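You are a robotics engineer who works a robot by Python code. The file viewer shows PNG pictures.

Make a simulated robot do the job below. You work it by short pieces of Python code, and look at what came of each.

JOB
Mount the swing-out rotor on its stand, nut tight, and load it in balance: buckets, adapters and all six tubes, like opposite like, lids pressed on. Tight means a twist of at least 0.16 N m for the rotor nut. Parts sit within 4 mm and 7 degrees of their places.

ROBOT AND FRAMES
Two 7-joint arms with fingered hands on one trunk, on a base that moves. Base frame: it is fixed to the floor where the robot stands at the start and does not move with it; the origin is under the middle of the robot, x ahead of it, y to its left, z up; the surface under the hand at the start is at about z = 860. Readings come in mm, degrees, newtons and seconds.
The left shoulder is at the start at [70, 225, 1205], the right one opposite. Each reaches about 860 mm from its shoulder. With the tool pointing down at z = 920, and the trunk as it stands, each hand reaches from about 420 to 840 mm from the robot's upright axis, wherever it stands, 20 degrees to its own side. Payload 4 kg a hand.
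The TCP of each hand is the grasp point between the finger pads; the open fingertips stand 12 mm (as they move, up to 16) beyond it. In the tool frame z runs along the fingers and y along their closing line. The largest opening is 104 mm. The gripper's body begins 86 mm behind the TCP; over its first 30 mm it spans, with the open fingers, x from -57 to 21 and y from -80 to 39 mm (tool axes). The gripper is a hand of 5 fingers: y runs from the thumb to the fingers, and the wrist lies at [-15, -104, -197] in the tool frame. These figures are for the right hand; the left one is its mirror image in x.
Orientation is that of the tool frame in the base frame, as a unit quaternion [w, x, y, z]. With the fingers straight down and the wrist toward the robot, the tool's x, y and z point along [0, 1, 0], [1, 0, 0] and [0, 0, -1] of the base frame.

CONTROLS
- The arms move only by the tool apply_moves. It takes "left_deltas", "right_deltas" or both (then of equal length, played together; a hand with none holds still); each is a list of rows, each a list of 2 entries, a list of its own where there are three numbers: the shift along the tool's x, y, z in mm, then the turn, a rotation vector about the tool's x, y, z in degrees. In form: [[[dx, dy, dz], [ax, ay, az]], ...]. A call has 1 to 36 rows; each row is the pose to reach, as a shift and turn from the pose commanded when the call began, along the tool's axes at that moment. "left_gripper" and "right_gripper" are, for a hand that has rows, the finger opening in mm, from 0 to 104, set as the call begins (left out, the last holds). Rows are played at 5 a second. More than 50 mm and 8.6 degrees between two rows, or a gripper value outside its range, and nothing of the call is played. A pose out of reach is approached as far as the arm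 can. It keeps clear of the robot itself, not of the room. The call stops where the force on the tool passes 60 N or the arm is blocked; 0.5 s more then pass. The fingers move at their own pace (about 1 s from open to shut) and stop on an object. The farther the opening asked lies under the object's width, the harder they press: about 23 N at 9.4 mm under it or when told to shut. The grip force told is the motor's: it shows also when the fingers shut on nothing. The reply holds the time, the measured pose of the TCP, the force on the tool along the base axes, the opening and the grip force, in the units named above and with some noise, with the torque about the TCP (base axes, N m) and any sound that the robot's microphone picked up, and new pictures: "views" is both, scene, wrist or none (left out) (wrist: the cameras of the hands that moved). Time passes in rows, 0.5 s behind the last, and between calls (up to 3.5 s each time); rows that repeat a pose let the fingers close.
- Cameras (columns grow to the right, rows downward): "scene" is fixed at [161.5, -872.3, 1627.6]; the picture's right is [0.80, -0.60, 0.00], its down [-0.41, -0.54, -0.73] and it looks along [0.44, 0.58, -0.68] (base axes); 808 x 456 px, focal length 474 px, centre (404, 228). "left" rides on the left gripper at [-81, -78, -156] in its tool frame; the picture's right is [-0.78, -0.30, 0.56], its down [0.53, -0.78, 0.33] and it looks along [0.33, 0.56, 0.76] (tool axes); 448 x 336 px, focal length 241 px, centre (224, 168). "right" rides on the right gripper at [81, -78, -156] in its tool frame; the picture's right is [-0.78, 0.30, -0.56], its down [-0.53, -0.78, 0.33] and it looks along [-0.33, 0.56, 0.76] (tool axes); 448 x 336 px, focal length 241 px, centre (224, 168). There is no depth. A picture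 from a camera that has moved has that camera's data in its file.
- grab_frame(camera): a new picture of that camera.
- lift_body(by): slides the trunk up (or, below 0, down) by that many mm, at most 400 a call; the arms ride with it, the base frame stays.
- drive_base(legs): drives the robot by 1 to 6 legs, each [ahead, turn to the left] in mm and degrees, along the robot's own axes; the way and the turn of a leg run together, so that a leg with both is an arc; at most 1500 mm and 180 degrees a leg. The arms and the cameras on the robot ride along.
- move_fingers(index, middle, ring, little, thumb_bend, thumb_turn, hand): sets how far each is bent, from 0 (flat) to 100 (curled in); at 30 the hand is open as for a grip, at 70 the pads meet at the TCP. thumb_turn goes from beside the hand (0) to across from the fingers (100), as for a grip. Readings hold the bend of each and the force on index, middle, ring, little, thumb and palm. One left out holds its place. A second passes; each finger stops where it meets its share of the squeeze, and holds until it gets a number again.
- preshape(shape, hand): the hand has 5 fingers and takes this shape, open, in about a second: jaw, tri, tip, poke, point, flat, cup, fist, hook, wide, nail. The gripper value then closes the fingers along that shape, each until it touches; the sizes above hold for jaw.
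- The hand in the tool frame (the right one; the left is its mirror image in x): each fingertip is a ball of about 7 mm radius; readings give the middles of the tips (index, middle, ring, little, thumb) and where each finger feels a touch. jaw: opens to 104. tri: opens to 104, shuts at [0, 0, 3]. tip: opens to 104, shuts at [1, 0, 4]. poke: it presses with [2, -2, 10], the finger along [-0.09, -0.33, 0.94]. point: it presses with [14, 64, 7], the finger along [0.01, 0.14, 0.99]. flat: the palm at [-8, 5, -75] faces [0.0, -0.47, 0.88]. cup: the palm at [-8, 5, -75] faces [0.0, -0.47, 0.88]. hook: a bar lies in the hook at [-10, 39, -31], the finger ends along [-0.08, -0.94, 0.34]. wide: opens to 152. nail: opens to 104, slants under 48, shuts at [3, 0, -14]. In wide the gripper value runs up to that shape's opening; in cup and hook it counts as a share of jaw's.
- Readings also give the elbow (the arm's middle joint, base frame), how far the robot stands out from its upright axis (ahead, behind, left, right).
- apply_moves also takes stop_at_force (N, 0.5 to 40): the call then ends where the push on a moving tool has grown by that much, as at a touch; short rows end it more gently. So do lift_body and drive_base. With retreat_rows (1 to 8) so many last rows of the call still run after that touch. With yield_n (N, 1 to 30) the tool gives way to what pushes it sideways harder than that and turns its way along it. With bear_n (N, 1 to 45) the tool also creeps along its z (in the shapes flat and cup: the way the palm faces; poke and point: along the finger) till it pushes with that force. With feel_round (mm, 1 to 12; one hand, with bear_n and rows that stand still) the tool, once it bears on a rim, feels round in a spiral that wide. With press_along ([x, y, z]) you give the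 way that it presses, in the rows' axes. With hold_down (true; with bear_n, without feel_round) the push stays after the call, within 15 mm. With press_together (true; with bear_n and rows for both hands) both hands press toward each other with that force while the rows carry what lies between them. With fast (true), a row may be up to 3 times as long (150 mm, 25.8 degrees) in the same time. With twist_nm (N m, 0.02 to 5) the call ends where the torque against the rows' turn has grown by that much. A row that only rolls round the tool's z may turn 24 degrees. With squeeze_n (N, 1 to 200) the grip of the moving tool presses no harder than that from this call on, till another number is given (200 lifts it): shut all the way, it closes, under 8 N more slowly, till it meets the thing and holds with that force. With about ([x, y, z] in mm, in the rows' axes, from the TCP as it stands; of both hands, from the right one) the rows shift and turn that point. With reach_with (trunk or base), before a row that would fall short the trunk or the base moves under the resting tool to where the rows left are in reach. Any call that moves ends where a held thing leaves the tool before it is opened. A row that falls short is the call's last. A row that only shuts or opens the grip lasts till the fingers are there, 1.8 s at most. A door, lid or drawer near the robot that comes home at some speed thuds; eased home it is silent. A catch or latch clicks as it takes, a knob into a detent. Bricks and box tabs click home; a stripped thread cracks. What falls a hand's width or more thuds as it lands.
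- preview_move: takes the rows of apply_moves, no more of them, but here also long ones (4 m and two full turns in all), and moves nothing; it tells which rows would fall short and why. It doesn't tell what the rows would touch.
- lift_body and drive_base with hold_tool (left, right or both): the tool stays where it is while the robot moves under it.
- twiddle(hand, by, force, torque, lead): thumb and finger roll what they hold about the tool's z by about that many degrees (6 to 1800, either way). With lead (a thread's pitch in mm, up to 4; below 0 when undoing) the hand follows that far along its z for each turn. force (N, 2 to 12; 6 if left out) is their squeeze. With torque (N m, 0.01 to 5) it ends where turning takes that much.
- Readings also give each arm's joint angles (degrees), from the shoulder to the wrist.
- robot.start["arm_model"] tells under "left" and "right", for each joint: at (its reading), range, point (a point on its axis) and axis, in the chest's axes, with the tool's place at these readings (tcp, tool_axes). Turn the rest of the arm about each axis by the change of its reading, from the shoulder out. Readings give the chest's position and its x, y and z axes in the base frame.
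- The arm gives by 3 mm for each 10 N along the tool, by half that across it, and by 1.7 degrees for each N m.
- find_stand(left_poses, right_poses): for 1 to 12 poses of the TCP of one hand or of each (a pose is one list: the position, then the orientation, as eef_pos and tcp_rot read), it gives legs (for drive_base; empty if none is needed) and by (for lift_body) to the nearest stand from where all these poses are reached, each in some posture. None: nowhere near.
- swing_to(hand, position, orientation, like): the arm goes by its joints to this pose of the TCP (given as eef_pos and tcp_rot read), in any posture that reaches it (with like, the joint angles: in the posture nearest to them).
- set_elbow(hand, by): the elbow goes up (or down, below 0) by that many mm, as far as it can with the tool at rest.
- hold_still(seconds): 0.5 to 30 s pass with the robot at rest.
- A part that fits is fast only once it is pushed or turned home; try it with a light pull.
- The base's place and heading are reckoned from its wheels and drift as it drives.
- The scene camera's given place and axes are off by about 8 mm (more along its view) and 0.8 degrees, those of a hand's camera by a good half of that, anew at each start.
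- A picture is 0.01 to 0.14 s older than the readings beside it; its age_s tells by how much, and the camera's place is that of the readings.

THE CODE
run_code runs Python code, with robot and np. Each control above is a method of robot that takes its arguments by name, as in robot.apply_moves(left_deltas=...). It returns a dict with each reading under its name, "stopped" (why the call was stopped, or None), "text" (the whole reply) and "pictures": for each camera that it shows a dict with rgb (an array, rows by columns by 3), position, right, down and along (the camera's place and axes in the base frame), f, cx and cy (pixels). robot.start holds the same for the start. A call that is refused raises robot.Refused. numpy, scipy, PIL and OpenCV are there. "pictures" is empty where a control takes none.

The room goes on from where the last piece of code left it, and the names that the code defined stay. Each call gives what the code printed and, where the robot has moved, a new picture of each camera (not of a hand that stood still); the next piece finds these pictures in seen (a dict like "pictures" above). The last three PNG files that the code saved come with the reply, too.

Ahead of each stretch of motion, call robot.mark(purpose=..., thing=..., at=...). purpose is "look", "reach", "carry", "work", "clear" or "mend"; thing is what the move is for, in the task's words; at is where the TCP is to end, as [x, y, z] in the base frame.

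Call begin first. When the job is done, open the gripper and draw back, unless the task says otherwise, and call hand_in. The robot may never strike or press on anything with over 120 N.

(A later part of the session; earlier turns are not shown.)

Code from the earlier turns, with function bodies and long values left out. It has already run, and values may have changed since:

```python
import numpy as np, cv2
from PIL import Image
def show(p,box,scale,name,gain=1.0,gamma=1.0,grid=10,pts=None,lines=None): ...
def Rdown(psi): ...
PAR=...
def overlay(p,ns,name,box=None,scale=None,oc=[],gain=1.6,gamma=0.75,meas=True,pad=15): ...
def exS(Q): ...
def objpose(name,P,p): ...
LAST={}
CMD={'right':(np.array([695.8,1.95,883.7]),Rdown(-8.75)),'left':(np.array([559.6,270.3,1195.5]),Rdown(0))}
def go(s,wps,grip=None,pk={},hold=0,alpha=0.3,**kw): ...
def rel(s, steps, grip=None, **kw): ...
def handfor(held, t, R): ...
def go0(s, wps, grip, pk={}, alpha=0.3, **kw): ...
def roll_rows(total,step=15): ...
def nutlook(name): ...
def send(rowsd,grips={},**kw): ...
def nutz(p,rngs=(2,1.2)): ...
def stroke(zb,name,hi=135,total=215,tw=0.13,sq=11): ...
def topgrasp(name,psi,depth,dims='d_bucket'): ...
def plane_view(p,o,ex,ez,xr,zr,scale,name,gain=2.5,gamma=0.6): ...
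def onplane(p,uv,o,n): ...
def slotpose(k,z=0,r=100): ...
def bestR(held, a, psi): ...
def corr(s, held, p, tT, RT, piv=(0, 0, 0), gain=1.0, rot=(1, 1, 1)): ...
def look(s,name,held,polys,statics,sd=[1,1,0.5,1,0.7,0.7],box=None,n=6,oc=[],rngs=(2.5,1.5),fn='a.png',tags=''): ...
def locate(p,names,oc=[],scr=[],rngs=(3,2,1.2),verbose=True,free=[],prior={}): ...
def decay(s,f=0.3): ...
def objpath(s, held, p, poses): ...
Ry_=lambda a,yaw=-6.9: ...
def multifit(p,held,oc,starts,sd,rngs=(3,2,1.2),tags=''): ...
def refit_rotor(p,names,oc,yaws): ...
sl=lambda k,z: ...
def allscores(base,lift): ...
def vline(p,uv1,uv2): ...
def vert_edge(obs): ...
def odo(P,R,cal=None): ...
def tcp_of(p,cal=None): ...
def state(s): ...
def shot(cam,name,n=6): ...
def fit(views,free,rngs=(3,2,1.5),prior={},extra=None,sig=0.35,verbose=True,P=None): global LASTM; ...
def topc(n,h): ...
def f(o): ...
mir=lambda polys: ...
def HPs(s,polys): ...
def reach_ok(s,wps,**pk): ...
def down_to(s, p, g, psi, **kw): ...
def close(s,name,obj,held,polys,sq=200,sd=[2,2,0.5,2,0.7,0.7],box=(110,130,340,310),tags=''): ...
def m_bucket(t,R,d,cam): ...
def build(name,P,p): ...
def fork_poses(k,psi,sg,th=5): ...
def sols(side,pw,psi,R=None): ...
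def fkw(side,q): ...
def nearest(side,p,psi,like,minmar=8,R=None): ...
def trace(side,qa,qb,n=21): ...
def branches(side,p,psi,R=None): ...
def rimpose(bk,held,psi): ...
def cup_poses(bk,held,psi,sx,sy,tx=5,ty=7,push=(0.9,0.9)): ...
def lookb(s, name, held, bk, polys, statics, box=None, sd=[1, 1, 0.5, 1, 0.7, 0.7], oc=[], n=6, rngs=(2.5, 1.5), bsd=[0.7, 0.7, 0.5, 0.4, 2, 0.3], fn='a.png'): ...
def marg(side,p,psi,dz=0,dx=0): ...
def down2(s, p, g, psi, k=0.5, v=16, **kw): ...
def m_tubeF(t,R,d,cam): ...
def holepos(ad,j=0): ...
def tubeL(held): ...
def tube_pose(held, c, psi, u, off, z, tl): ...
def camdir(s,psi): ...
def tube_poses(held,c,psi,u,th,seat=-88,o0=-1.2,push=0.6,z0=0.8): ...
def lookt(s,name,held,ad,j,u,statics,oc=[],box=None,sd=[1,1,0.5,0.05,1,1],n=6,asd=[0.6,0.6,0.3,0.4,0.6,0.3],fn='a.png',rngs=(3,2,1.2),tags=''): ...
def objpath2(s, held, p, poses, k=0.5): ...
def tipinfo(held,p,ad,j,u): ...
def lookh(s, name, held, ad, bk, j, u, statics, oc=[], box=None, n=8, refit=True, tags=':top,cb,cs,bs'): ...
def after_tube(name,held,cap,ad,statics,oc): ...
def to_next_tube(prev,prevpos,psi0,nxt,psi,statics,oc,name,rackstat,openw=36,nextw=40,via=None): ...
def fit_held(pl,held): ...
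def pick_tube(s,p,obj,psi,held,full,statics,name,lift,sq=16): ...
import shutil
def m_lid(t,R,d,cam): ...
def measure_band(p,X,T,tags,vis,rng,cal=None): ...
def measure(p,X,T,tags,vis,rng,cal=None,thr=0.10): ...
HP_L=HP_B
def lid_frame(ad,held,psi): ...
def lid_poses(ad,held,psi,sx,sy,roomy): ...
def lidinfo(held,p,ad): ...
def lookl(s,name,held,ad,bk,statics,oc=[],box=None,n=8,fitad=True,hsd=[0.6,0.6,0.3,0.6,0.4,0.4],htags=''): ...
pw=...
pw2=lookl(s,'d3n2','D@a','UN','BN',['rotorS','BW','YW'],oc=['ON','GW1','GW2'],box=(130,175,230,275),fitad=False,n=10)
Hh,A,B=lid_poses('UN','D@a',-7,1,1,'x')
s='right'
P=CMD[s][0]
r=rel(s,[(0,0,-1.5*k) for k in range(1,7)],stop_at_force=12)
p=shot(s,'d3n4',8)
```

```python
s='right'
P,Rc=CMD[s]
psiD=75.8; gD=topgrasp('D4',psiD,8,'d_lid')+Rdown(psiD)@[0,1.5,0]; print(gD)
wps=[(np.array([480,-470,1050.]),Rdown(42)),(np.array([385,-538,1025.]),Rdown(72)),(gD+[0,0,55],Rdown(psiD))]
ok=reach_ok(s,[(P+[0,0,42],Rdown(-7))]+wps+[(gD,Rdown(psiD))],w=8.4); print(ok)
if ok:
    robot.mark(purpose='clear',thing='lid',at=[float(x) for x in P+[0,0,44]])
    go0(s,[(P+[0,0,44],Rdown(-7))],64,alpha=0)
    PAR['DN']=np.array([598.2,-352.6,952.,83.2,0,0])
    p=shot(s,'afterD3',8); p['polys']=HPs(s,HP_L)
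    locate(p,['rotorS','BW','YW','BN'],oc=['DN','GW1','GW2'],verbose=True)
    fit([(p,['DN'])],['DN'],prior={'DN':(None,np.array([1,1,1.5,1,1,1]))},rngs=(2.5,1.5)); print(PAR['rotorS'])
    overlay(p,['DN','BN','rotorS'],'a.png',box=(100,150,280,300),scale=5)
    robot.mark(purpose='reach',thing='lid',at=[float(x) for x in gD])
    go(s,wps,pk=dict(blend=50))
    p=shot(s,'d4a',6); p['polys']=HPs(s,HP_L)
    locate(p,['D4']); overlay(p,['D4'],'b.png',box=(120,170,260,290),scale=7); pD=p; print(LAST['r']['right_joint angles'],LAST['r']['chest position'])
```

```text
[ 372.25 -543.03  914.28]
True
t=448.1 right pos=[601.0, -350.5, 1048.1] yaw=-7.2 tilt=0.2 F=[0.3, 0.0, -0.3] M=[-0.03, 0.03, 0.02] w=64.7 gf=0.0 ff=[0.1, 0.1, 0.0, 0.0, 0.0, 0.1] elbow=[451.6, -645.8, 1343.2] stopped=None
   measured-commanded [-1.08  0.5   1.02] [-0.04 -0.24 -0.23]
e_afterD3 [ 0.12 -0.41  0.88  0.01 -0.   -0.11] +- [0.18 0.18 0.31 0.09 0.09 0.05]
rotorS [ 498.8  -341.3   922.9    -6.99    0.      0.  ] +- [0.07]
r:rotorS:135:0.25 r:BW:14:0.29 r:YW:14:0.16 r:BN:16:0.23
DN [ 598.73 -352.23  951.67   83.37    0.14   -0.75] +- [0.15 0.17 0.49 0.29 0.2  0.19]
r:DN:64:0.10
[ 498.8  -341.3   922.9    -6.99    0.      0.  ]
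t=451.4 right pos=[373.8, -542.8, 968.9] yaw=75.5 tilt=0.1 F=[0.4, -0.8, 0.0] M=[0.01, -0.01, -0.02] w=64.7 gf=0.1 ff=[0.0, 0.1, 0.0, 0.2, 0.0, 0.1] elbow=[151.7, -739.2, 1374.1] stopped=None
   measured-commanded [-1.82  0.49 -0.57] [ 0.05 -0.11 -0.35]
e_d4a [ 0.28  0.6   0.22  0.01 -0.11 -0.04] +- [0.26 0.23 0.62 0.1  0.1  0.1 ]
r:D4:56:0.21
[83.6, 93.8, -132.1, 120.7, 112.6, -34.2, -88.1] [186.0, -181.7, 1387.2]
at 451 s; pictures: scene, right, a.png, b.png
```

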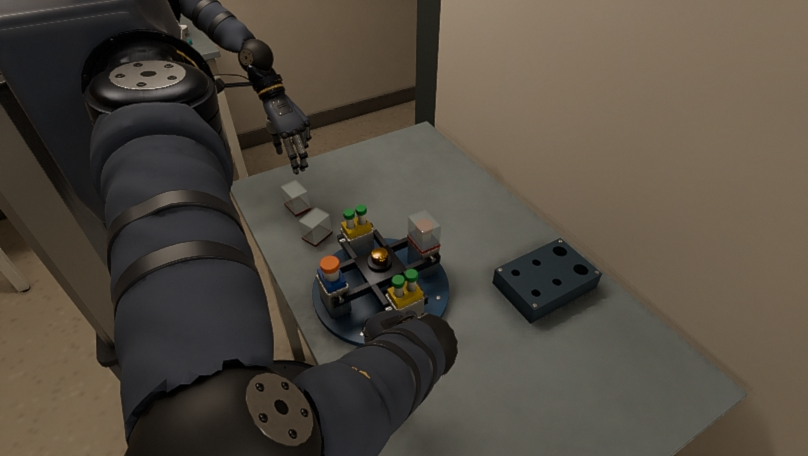

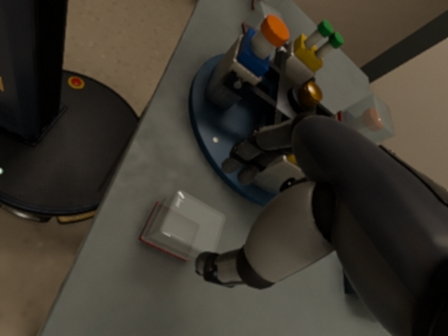

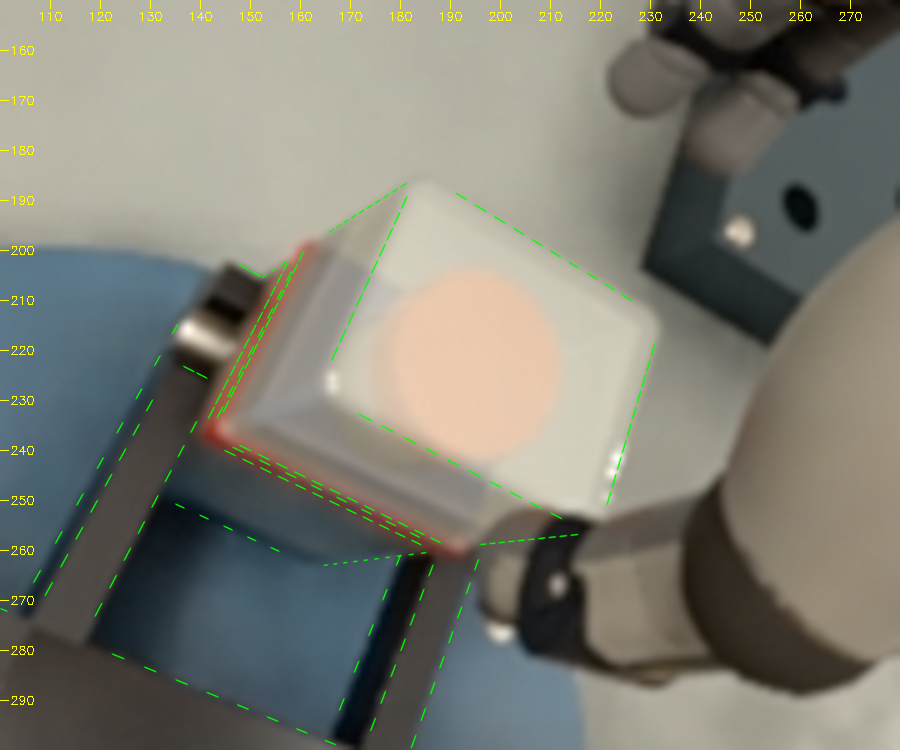

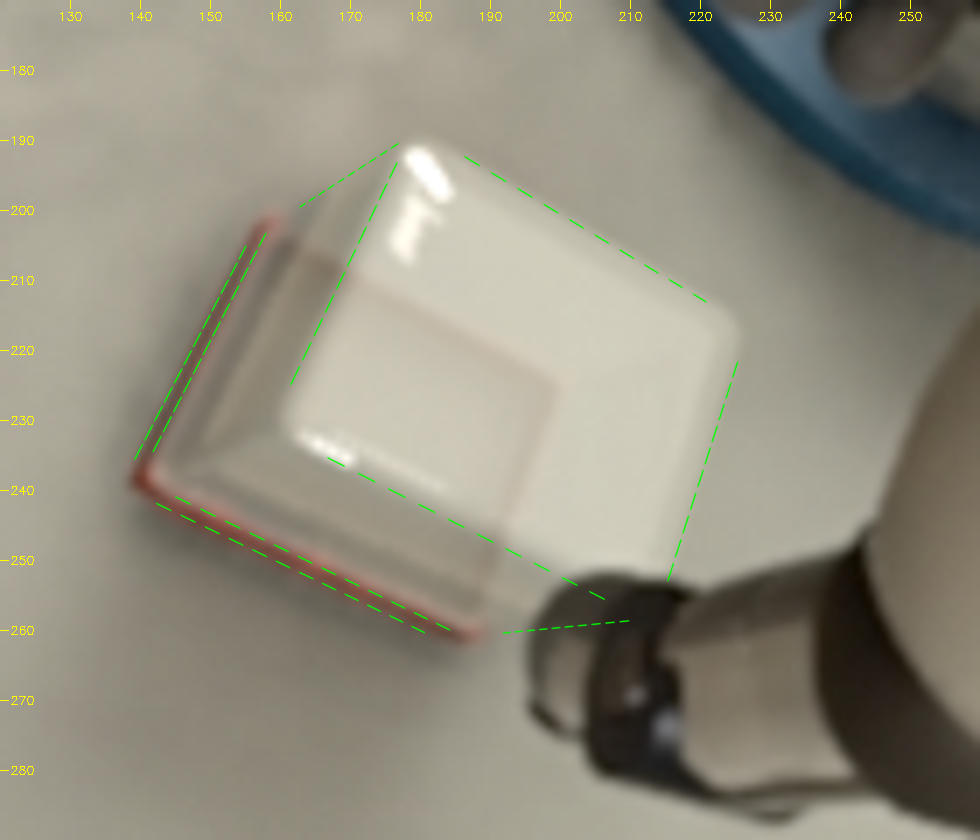

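```python
s='right'
r=down2(s,pD,gD,psiD,k=0.4,stop_at_force=5)
if r['stopped'] is None:
    pc=close(s,'d4c','D4','D@a',HP_L,sq=200,box=(130,150,280,280),sd=[2,2,0.4,2,0.5,0.5]); shutil.copy('a.png','c.png')
    if min(LAST['r']['right_finger forces'][:2])>6:
        Hh,A,B=lid_poses('YE','D@a',83,-1,1,'y')
        hv=handfor('D@a',Hh[0][0]+[0,0,3],Hh[0][1]); print(hv[0])
        P,Rc=CMD[s]
        wps=[(P+[2,0,80],Rc),(P+[30,15,162],Rdown(79)),(hv[0]+[-22,-18,8],hv[1]),hv]
        robot.mark(purpose='carry',thing='lid',at=[float(x) for x in handfor('D@a',*B[-2])[0]])
        if reach_ok(s,wps+[handfor('D@a',*B[-1])]):
            go(s,wps)
            pw=lookl(s,'d4e','D@a','YE','BE',['rotorS','BS','US'],oc=['OS','GE1','GE2','GW1','GW2','BW','YW','BN','DN'],box=(100,160,270,300))
```

```text
t=454.6 right pos=[375.5, -544.1, 916.5] yaw=75.5 tilt=0.2 F=[0.0, 0.3, -0.4] M=[-0.01, 0.01, -0.03] w=64.7 gf=0.1 ff=[0.0, 0.0, 0.0, 0.1, 0.0, 0.1] elbow=[200.3, -745.4, 1360.6] stopped=None
   measured-commanded [-0.07 -0.54  1.96] [ 0.09 -0.05 -0.34]
t=456.3 right pos=[375.4, -544.1, 916.4] yaw=75.5 tilt=0.2 F=[0.5, -0.2, 0.8] M=[-0.01, 0.01, 0.01] w=37.6 gf=22.5 ff=[9.8, 10.7, 0.0, 0.0, 20.4, 0.1] elbow=[200.3, -745.4, 1360.6] stopped=None
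   measured-commanded [-0.17 -0.54  1.86] [ 0.09 -0.05 -0.34]
[[9.0, 20.1, 3.4], [-8.7, 20.4, 2.4], None, None, [-0.8, -24.0, 3.2]] [[8.6, 25.3, 4.7], [-8.6, 25.5, 3.4], [-25.2, -7.1, -58.7], [-35.9, -7.3, -65.7], [-0.3, -27.7, 2.5]]
[ -0.37   0.63 -54.18  90.32   0.1   -0.03]
D@a [ -1.79   0.06 -53.98  90.28   0.12  -0.77] +- [0.15 0.13 0.38 0.31 0.17 0.13]
r:D@a:39:0.10
[ 485.47 -446.64 1071.86]
t=458.6 right pos=[486.6, -446.0, 1070.5] yaw=83.1 tilt=6.5 F=[-0.5, 0.4, -0.6] M=[-0.01, -0.03, -0.04] w=34.7 gf=22.8 ff=[10.9, 10.8, 0.1, 0.0, 21.8, 0.0] elbow=[253.7, -744.6, 1367.7] stopped=None
   measured-commanded [-1.21  0.23 -0.64] [ 0.11  0.03 -0.33]
YE [ 486.36 -439.56  880.7    -6.31    0.75   -0.12] +- [0.28 0.35 0.15 0.26 0.23 0.17]
BE [ 484.77 -440.66  876.64   -6.59    0.23    0.86] +- [0.23 0.16 0.29 0.23 0.15 0.16]
r:YE:22:0.14 r:BE:33:0.06
D@a [ -2.     0.25 -54.05  90.58   0.41  -0.7 ] +- [0.13 0.11 0.27 0.27 0.19 0.13]
r:D@a:44:0.09
   held moved [-0.21  0.19 -0.06  0.3   0.29  0.06] adapter top moved [0.39 1.01 0.05] e [-0.48  0.25  0.98  0.03  0.01 -0.05] rotor -6.89
   lid foot from adapter top (own axes) [ 2.68  0.93 49.58] turn [-6.32 -1.37 -0.03]
at 459 s; pictures: scene, right, c.png, a.png, b.png
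```

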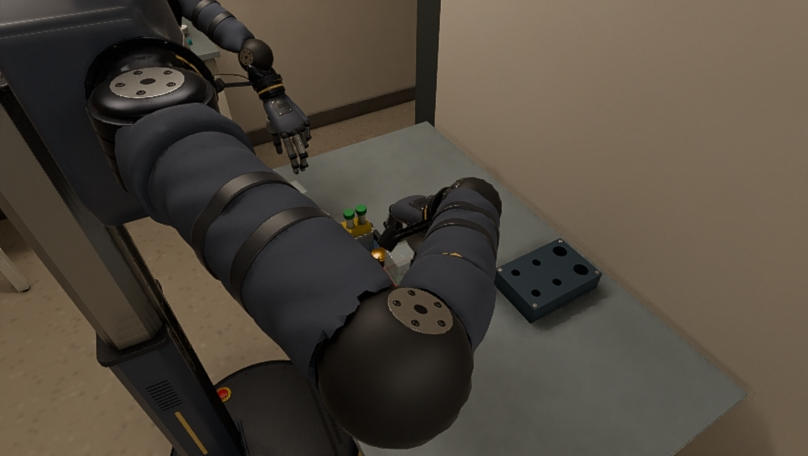

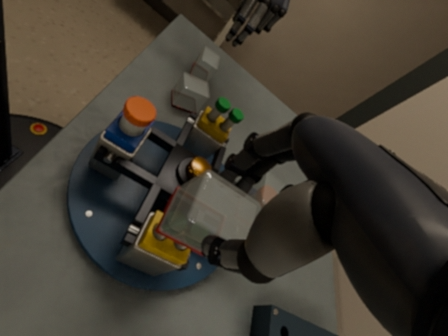

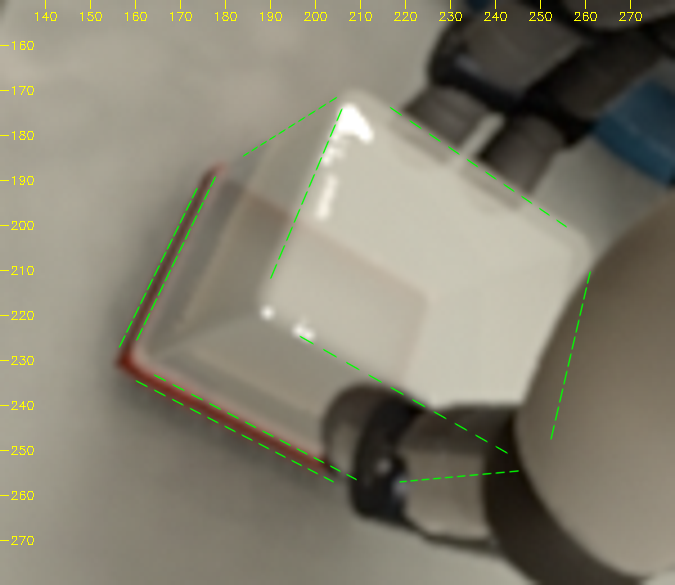

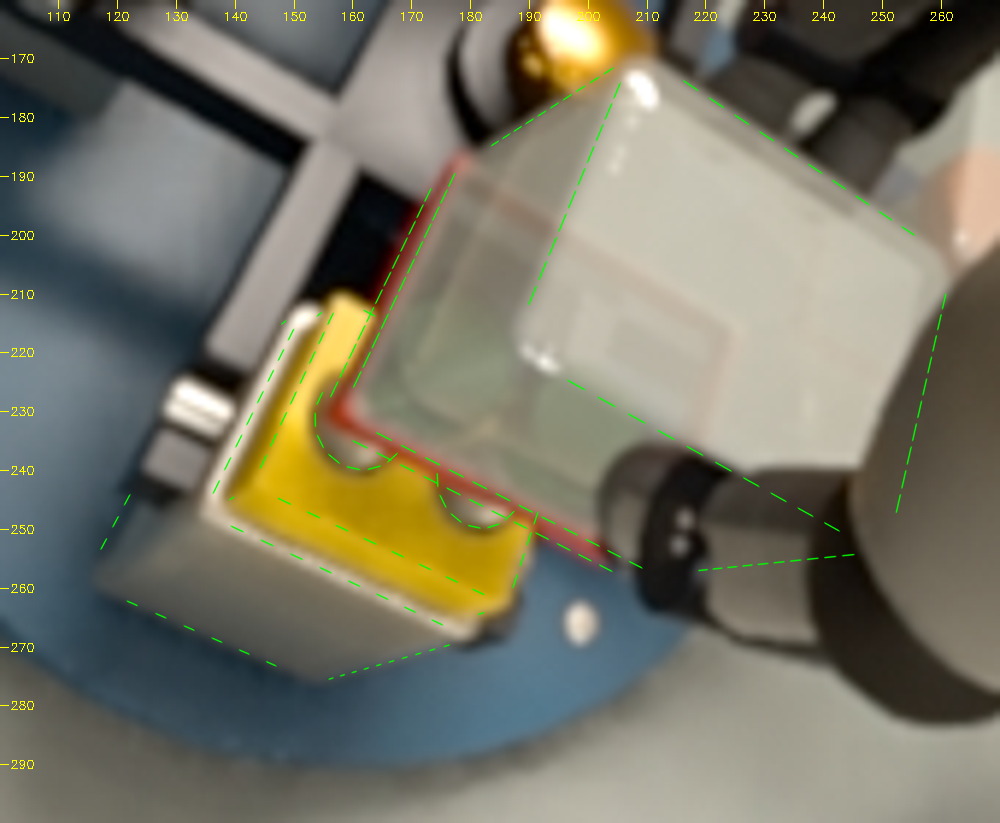

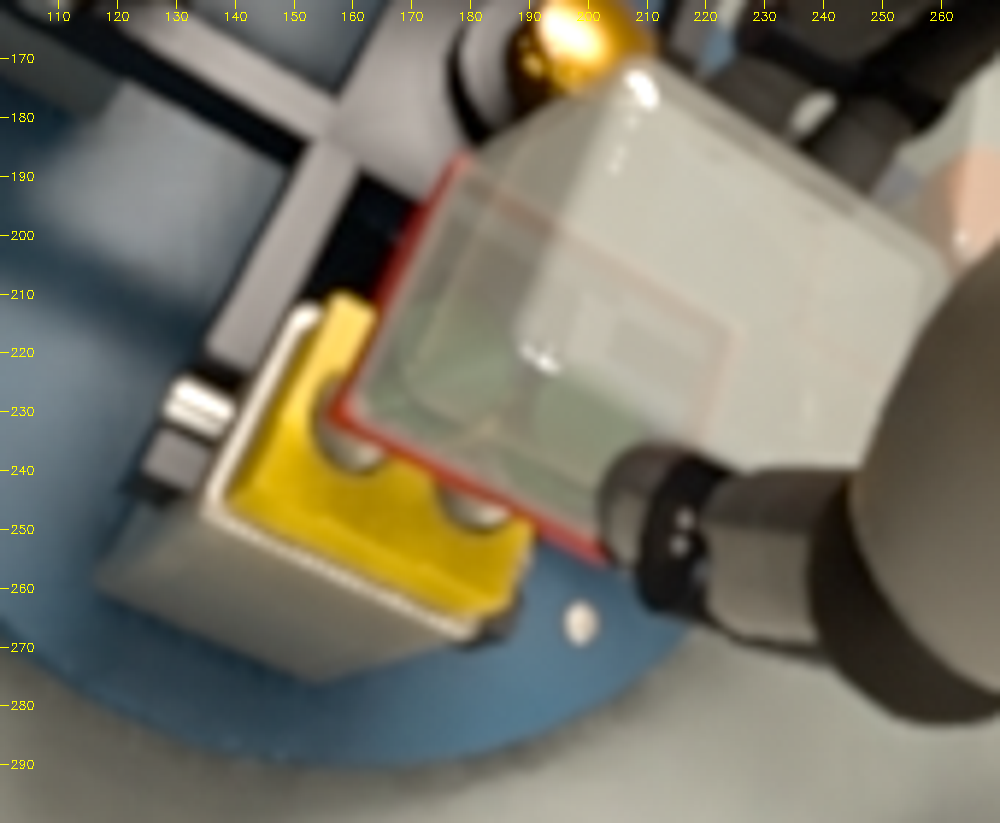

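```python
s='right'
PAR['YE']=np.array([485.85,-440.85,880.6,-6.45,0,0]); hD=PAR['D@a'].copy()
Hh,A,B=lid_poses('YE','D@a',83,-1,1,'y')
c,R=lid_frame('YE','D@a',83)
A0=(A[0][0]+R@[-0.8,0,0]+[0,0,8],A[0][1]); A1=(A[0][0]+R@[-0.8,0,0],A[0][1])
r=go(s,objpath2(s,'D@a',pw,[A0,A1,(A[1][0]+[0,0,0.7],A[1][1])],k=0.6),pk=dict(v=4.5,w=2,blend=2),alpha=0,stop_at_force=2.5)
pw2=lookl(s,'d4e2','D@a','YE','BE',['rotorS','BS','US'],oc=['OS','GE1','GE2','GW1','GW2','BW','YW','BN','DN'],box=(130,175,230,275),fitad=False,n=10,hsd=[0.02]*6)
```

```text
t=461.5 right pos=[490.5, -447.7, 1027.6] yaw=83.1 tilt=6.5 F=[-0.8, 0.1, -0.3] M=[-0.03, 0.0, 0.0] w=34.7 gf=23.1 ff=[10.8, 10.8, 0.0, 0.0, 21.8, 0.0] elbow=[271.0, -741.0, 1352.5] stopped=None
   measured-commanded [-0.13 -0.67  1.81] [-0.09  0.02 -0.28]
D@a [ -2.01   0.25 -54.05  90.58   0.41  -0.7 ] +- [0.02 0.02 0.02 0.02 0.02 0.02]
r:D@a:43:0.24
   held moved [-0.01  0.01 -0.   -0.   -0.   -0.  ] adapter top moved [0. 0. 0.] e [ 0.07  0.04  0.81  0.   -0.07  0.01] rotor -6.88
   lid foot from adapter top (own axes) [-1.55  2.59  6.5 ] turn [-6.28 -1.29  0.12]
at 462 s; pictures: scene, right, a.png, b.png
```

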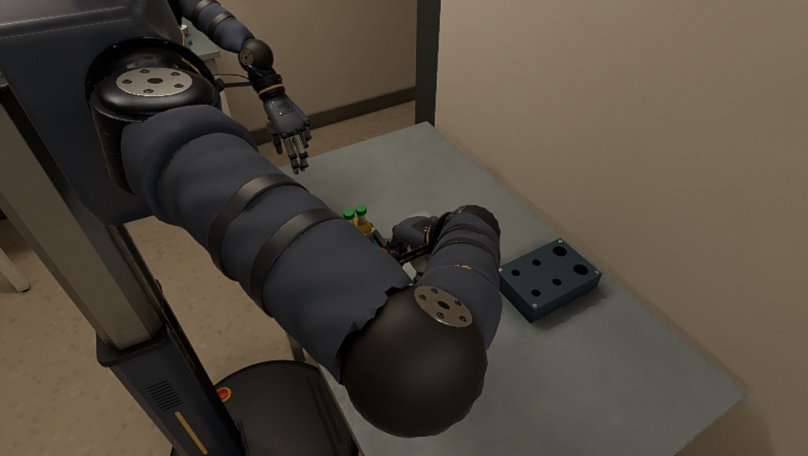

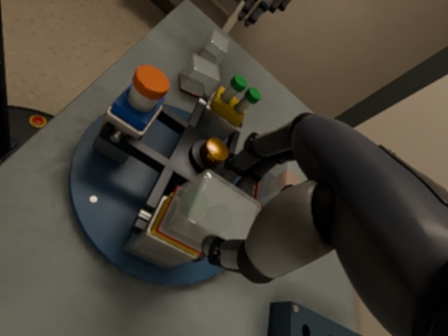

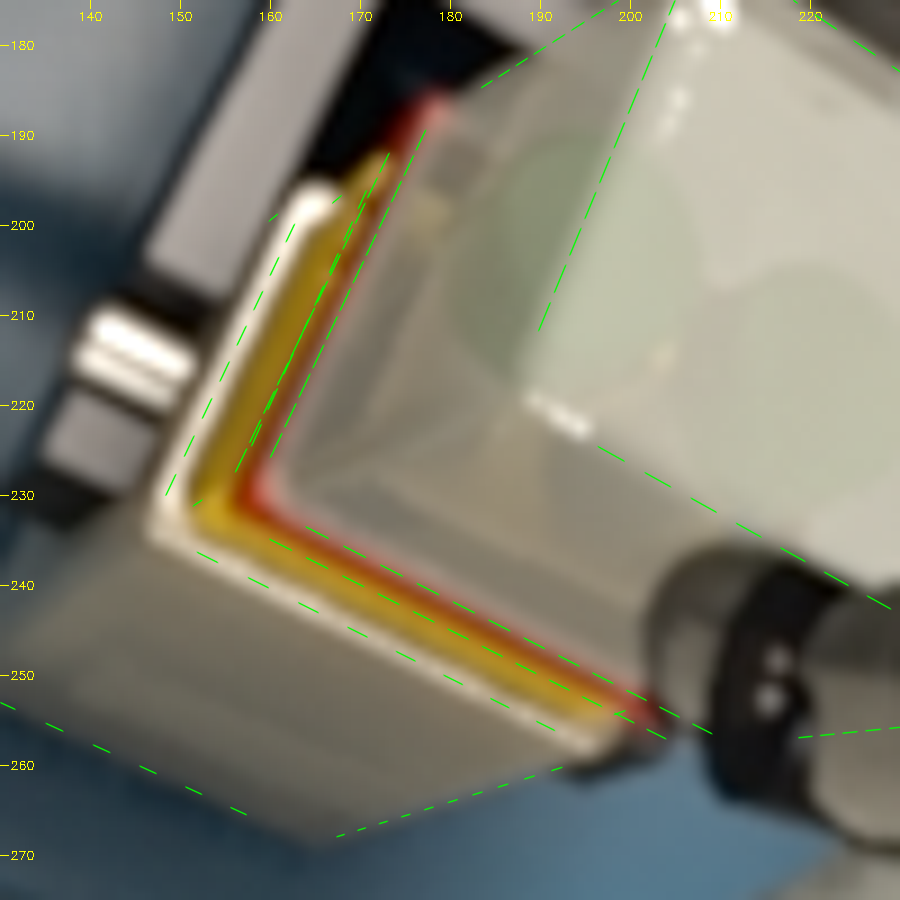

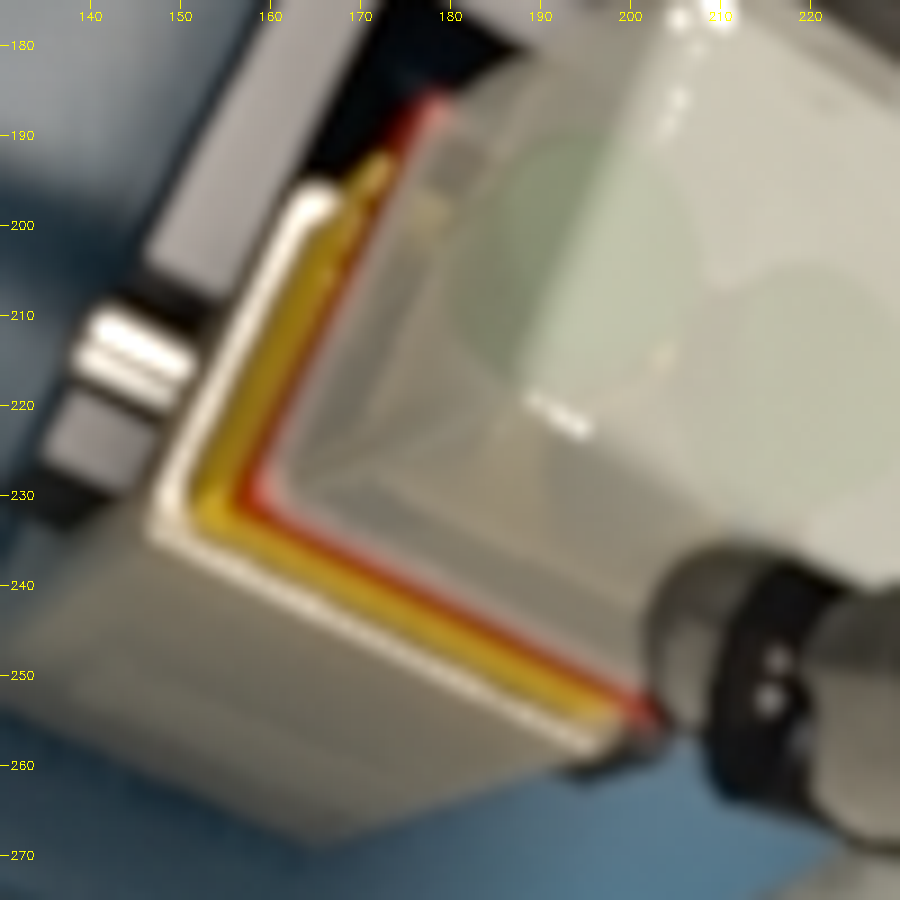

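```python
s='right'
Hh,A,B=lid_poses('YE','D@a',83,-1,1,'y')
r=go(s,objpath(s,'D@a',pw2,[(B[0][0]+[0,0,0.4],B[0][1])]),pk=dict(v=3,w=2,blend=2),alpha=0,stop_at_force=2.5)
pw2=lookl(s,'d4e3','D@a','YE','BE',['rotorS','BS','US'],oc=['OS','GE1','GE2','GW1','GW2','BW','YW','BN','DN'],box=(130,175,230,275),fitad=False,n=10,hsd=[0.02]*6)
```

```text
t=462.7 right pos=[489.1, -445.2, 1023.4] yaw=83.0 tilt=7.0 F=[-0.1, -0.3, -0.4] M=[0.01, 0.02, -0.02] w=34.7 gf=23.1 ff=[10.9, 10.8, 0.1, 0.0, 21.8, 0.1] elbow=[274.2, -740.3, 1352.2] stopped=None
   measured-commanded [-0.12  0.85  0.69] [-0.03  0.18 -0.15]
D@a [ -2.01   0.25 -54.05  90.58   0.41  -0.71] +- [0.02 0.02 0.02 0.02 0.02 0.02]
r:D@a:37:0.13
   held moved [-0. -0.  0. -0.  0. -0.] adapter top moved [0. 0. 0.] e [-0.11  0.44  1.17  0.01 -0.    0.01] rotor -6.87
   lid foot from adapter top (own axes) [ 0.36 -0.42  2.24] turn [-6.54 -1.64  0.11]
at 463 s; pictures: scene, right, a.png, b.png
```

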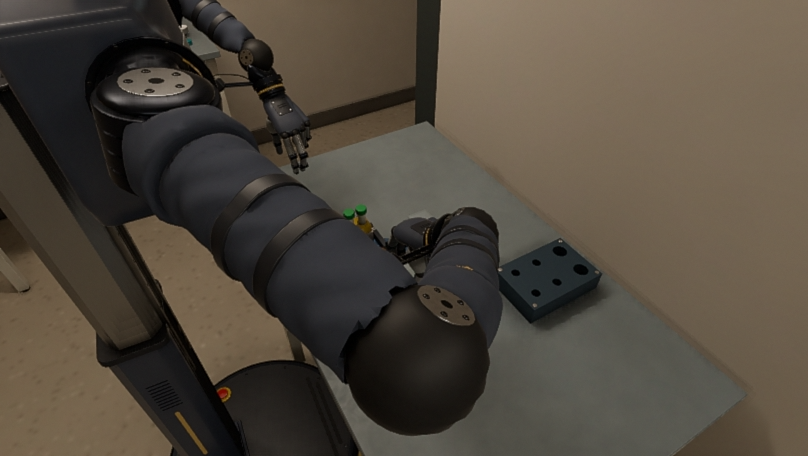

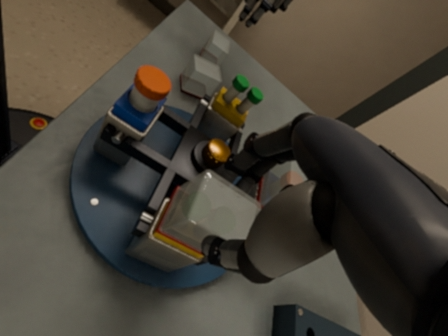

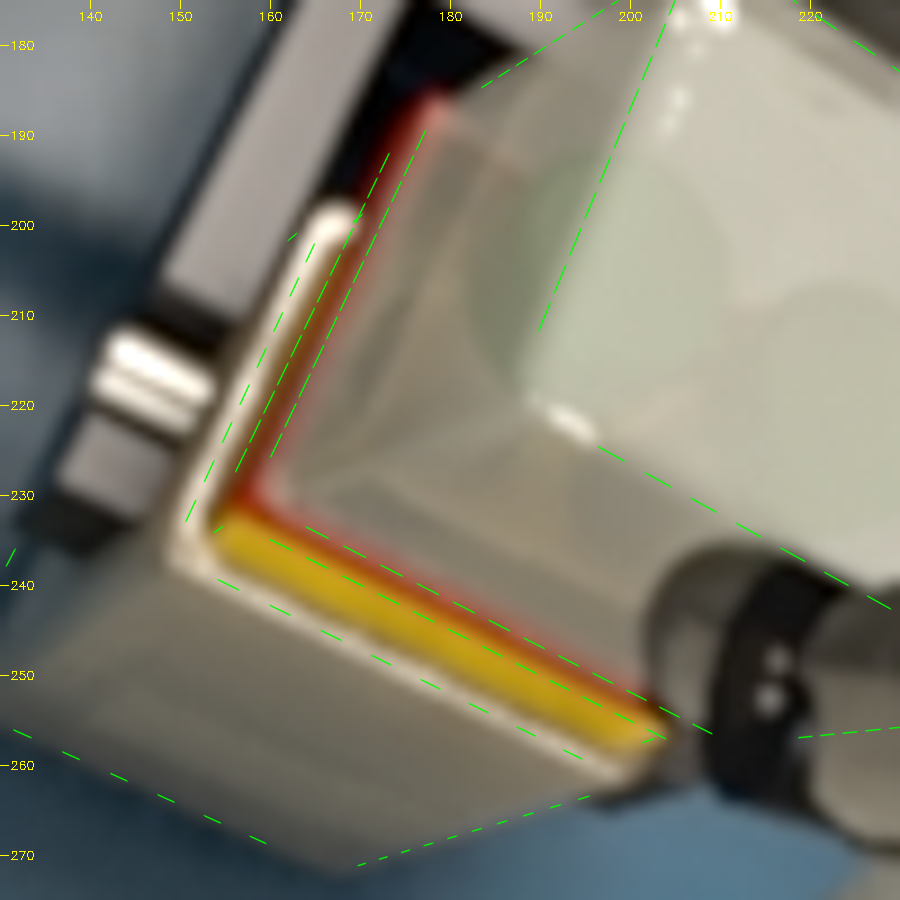

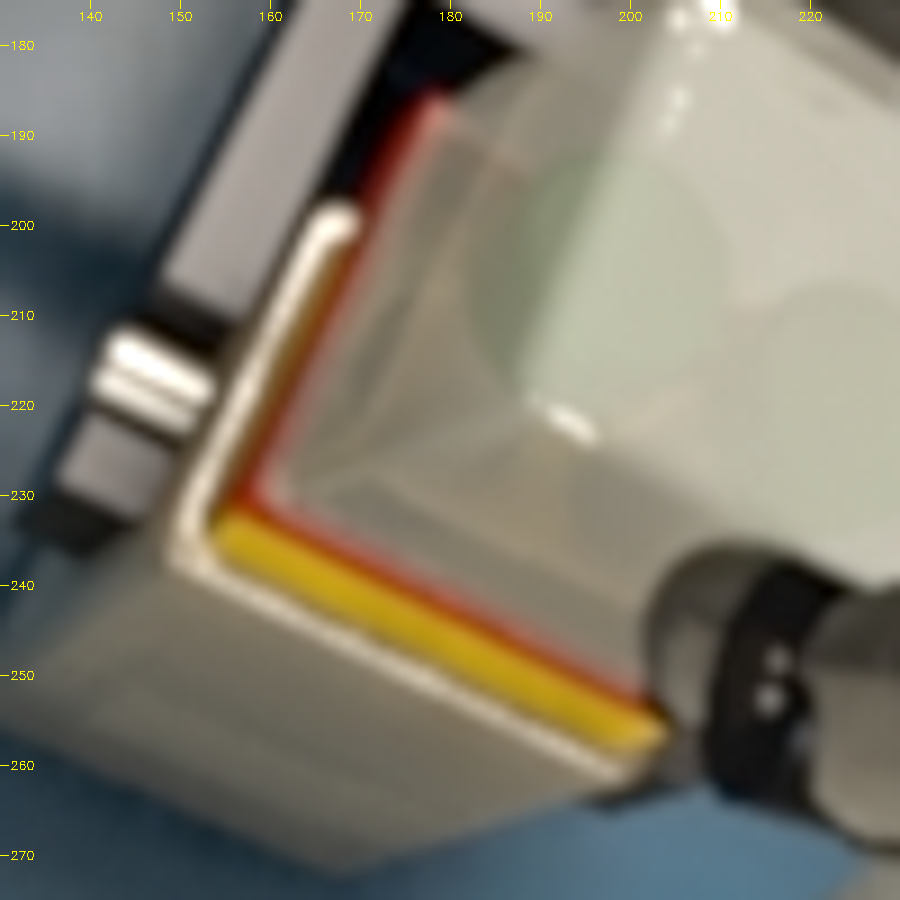

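```python
s='right'
Hh,A,B=lid_poses('YE','D@a',83,-1,1,'y')
c,R=lid_frame('YE','D@a',83)
B[0]=(B[0][0]+R@[0.2,-0.3,0],B[0][1]); B[1]=(B[1][0]+R@[0,-0.3,0],B[1][1]); B[2]=(B[2][0]+R@[0,-0.3,0],B[2][1])
r=go(s,objpath(s,'D@a',pw2,B),pk=dict(v=3,w=1.3,blend=0.4),alpha=0,stop_at_force=3.5)
def after_lid(s,name,held,ad,bk,statics,oc,box):
    p=shot(s,name,8); p['polys']=HPs(s,HP_L)
    locate(p,statics,[held,ad,bk]+oc,verbose=False); lidinfo(held,p,ad); print(PAR['rotorS'])
    overlay(p,[held,bk],'a.png',box=box,scale=8,oc=['rotorS']); return p
pw3=after_lid(s,'d4e4','D@a','YE','BE',['rotorS','BS','US'],['OS','GE1','GE2','GW1','GW2','BW','YW','BN','DN'],(130,160,250,280))
```

```text
t=465.7 right pos=[488.1, -440.4, 1005.9] yaw=83.1 tilt=1.0 F=[0.4, -0.2, 2.5] M=[-0.03, 0.02, 0.02] w=34.7 gf=23.2 ff=[11.2, 11.0, 0.0, 0.0, 22.3, 0.0] elbow=[289.1, -738.1, 1348.8] stopped=stopped in row 12 (right hand): the force on the tool changed by as much as was asked; the commanded pose now lies on the row's line, as far along as the tool got
   > heard: snap
   > stopped in row 12 (right hand): the force on the tool changed by as much as was asked; the commanded pose now lies on the row's line, as far along as the tool got
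   lid foot from adapter top (own axes) [ -0.17  -0.16 -15.52] turn [-0.2   0.17  0.1 ]
[ 498.8 -341.3  922.9   -6.9    0.     0. ]
at 466 s; pictures: scene, right, a.png
```

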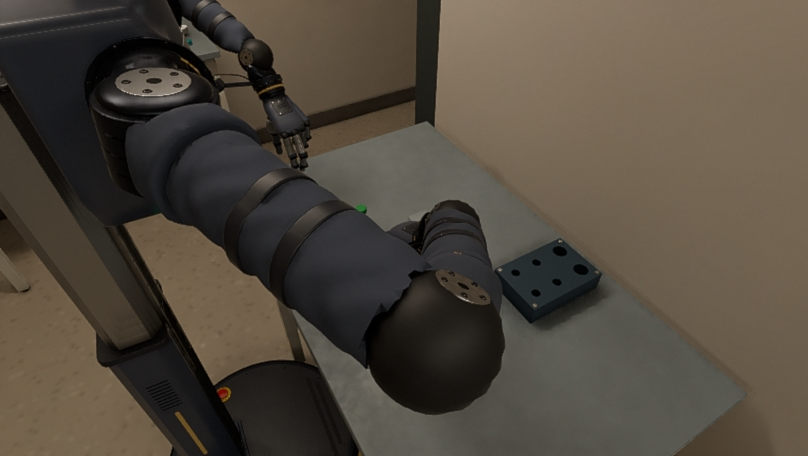

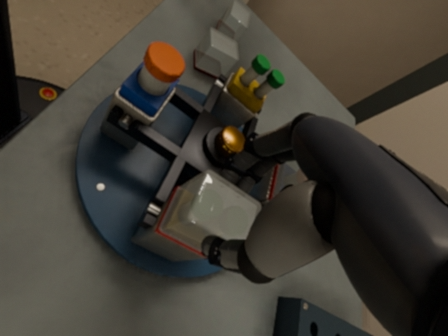

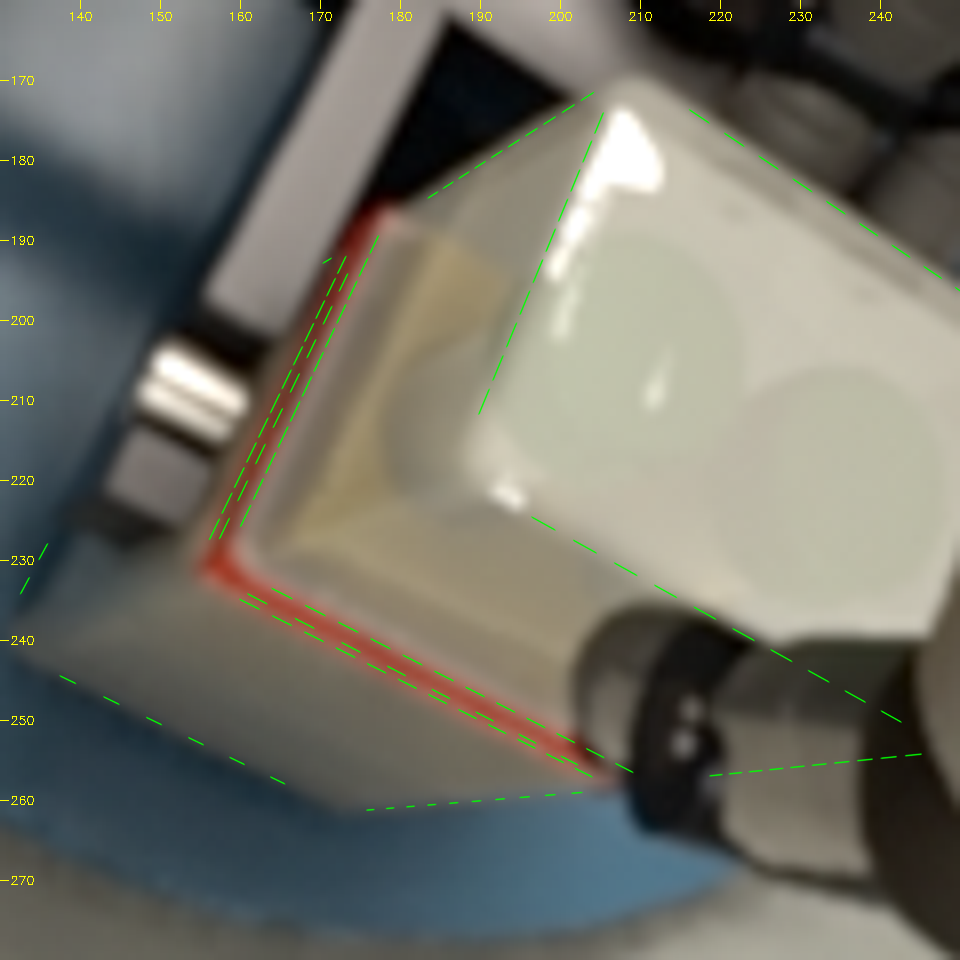

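```python
s='right'
P=CMD[s][0].copy()
robot.mark(purpose='work',thing='lid',at=[float(x) for x in P])
r=rel(s,[(0,0,2.5),(0,0,5),(0,0,5),(0,0,5),(0,0,5)]); print([l for l in r['text'].split('\n') if 'mean' in l])
p=shot(s,'d4e5',8); p['polys']=HPs(s,HP_L); pw4=p
locate(p,['rotorS','BS','US'],['D@a','YE','BE','OS','GE1','GE2','GW1','GW2','BW','YW','BN','DN'],verbose=False); lidinfo('D@a',p,'YE')
show(pw3,(120,170,230,280),6,'b.png',gain=1.6,gamma=0.75); show(p,(120,170,230,280),6,'c.png',gain=1.6,gamma=0.75)
im=np.concatenate([np.array(Image.open('b.png')),np.array(Image.open('c.png'))],1); Image.fromarray(im).save('a.png')
import os; os.remove('b.png'); os.remove('c.png')
```

```text
t=466.7 right pos=[487.5, -440.1, 1009.2] yaw=83.1 tilt=1.1 F=[0.0, 0.4, -3.5] M=[0.08, 0.0, -0.05] w=34.3 gf=23.4 ff=[10.9, 10.7, 0.1, 0.0, 21.2, 0.1] elbow=[287.8, -738.8, 1354.0] stopped=None
   measured-commanded [-0.83  0.2   0.21] [ 0.12  0.03 -0.03]
['left_mean force: [-0.29, 0.34, 0.23]', 'right_mean force: [-0.58, 0.51, -3.1]']
   lid foot from adapter top (own axes) [  0.48   0.6  -12.26] turn [-0.46  0.13  0.14]
at 467 s; pictures: scene, right, a.png
```

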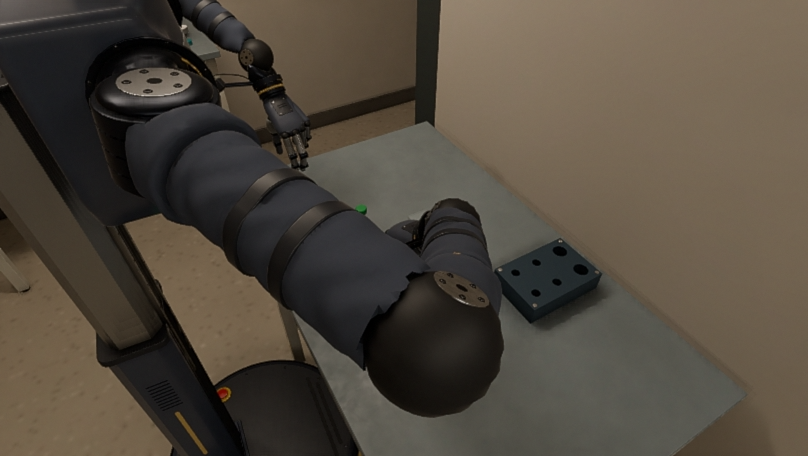

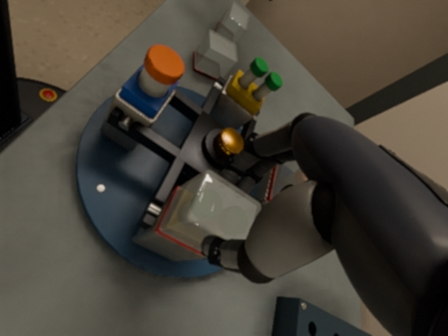

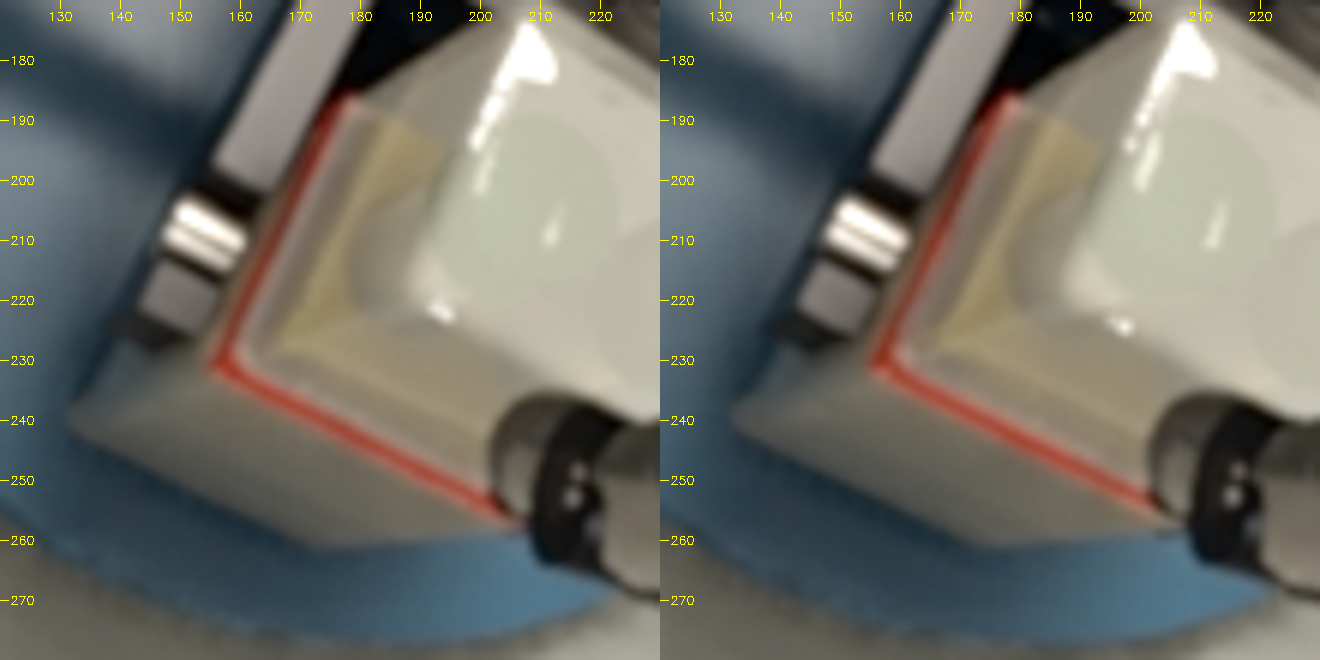

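```python
s='right'
r=rel(s,[(0,0,-2),(0,0,-4),(0,0,-5.5),(0,0,-6.5)],stop_at_force=4)
p=shot(s,'d4e6',6); p['polys']=HPs(s,HP_L)
locate(p,['rotorS','BS','US'],['D@a','YE','BE','OS','GE1','GE2','GW1','GW2','BW','YW','BN','DN'],verbose=False); lidinfo('D@a',p,'YE')
t,_=objpose('D@a',PAR,p)
if t[2]<953.5:
    P,Rc=CMD[s]
    park=np.array([520,-640,1075.])
    robot.mark(purpose='clear',thing='lid',at=[float(x) for x in park])
    go0(s,[(P+[0,0,44],Rdown(83))],64,alpha=0)
    PAR['DE']=np.array([485.85,-440.85,952.,-6.5,0,0])
    p=shot(s,'afterD4',8); p['polys']=HPs(s,HP_L)
    locate(p,['rotorS','BS','US','BW'],oc=['DE','BE','DN','GW1','GW2','OS','YW'],verbose=True)
    fit([(p,['DE','BE'],['rotorS'])],['DE','BE'],prior={k:(None,np.array([1,1,1.5,1,1,1])) for k in ('DE','BE')},rngs=(2.5,1.5)); print(PAR['rotorS'])
    overlay(p,['DE','BE','rotorS'],'a.png',box=(100,150,280,300),scale=5)
    go(s,[(P+[8,-50,66],Rdown(83)),(park,Rdown(80))])
    s='left'
    p=shot(s,'d1a',8); p['polys']=HPs(s,HP_L)
    locate(p,['D1','D2','rotorS','BW','YW'],oc=['GW1','GW2','BS','US','OS','BN','DN']); overlay(p,['D1','D2'],'b.png',box=(210,100,330,270),scale=5); pD=p
    print(state('left')[0],CMD['left'][0])
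```

```text
t=468.3 right pos=[488.5, -438.8, 1004.5] yaw=83.1 tilt=1.1 F=[-0.1, 0.2, 3.0] M=[-0.02, 0.01, -0.01] w=34.3 gf=23.0 ff=[11.1, 11.1, 0.0, 0.0, 22.2, 0.1] elbow=[294.4, -738.4, 1349.5] stopped=stopped in row 4 (right hand): the force on the tool changed by as much as was asked; the commanded pose now lies on the row's line, as far along as the tool got
   > stopped in row 4 (right hand): the force on the tool changed by as much as was asked; the commanded pose now lies on the row's line, as far along as the tool got
   lid foot from adapter top (own axes) [ -0.17  -0.24 -15.54] turn [-0.24  0.15  0.15]
t=470.5 right pos=[488.0, -438.5, 1049.6] yaw=83.2 tilt=0.2 F=[0.6, 0.0, -0.3] M=[-0.01, -0.01, 0.02] w=63.7 gf=0.1 ff=[0.0, 0.0, 0.0, 0.1, 0.0, 0.0] elbow=[279.7, -740.2, 1362.4] stopped=None
   measured-commanded [0.08 0.53 1.31] [-0.09  0.14  0.09]
e_afterD4 [ 0.19 -0.2   0.74  0.   -0.01  0.02] +- [0.21 0.2  0.32 0.08 0.08 0.06]
rotorS [ 498.8 -341.3  922.9   -7.     0.     0. ] +- [0.08]
r:rotorS:192:0.16 r:BS:38:0.17 r:US:32:0.55 r:BW:24:0.14
DE [ 484.64 -441.26  953.31   -6.24   -0.35    0.99] +- [0.17 0.13 0.38 0.26 0.16 0.19]
BE [ 484.15 -440.84  876.93   -7.      0.09    0.34] +- [0.43 0.23 1.31 0.56 0.47 0.61]
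r:DE:62:0.13 r:BE:20:0.09
[ 498.8 -341.3  922.9   -7.     0.     0. ]
t=472.3 right pos=[521.0, -640.2, 1078.4] yaw=79.9 tilt=0.3 F=[0.6, -0.1, 0.8] M=[0.06, 0.0, 0.01] w=63.7 gf=0.1 ff=[0.1, 0.0, 0.0, 0.0, 0.1, 0.1] elbow=[220.7, -748.4, 1368.3] stopped=None
   measured-commanded [-1.86 -0.39  3.71] [-0.26 -0.17 -0.06]
e_d1a [ 0.37  0.15 -1.18  0.    0.06  0.14] +- [0.16 0.1  0.26 0.04 0.07 0.03]
rotorS [ 498.8  -341.3   922.9    -6.89    0.      0.  ] +- [0.1]
l:D1:77:0.07 l:D2:84:0.21 l:rotorS:212:0.15 l:BW:42:0.19 l:YW:41:0.26
[ 484.2    -1.71 1003.2 ] [ 482.77   -2.54 1000.63]
at 472 s; pictures: scene, right, a.png, b.png
```

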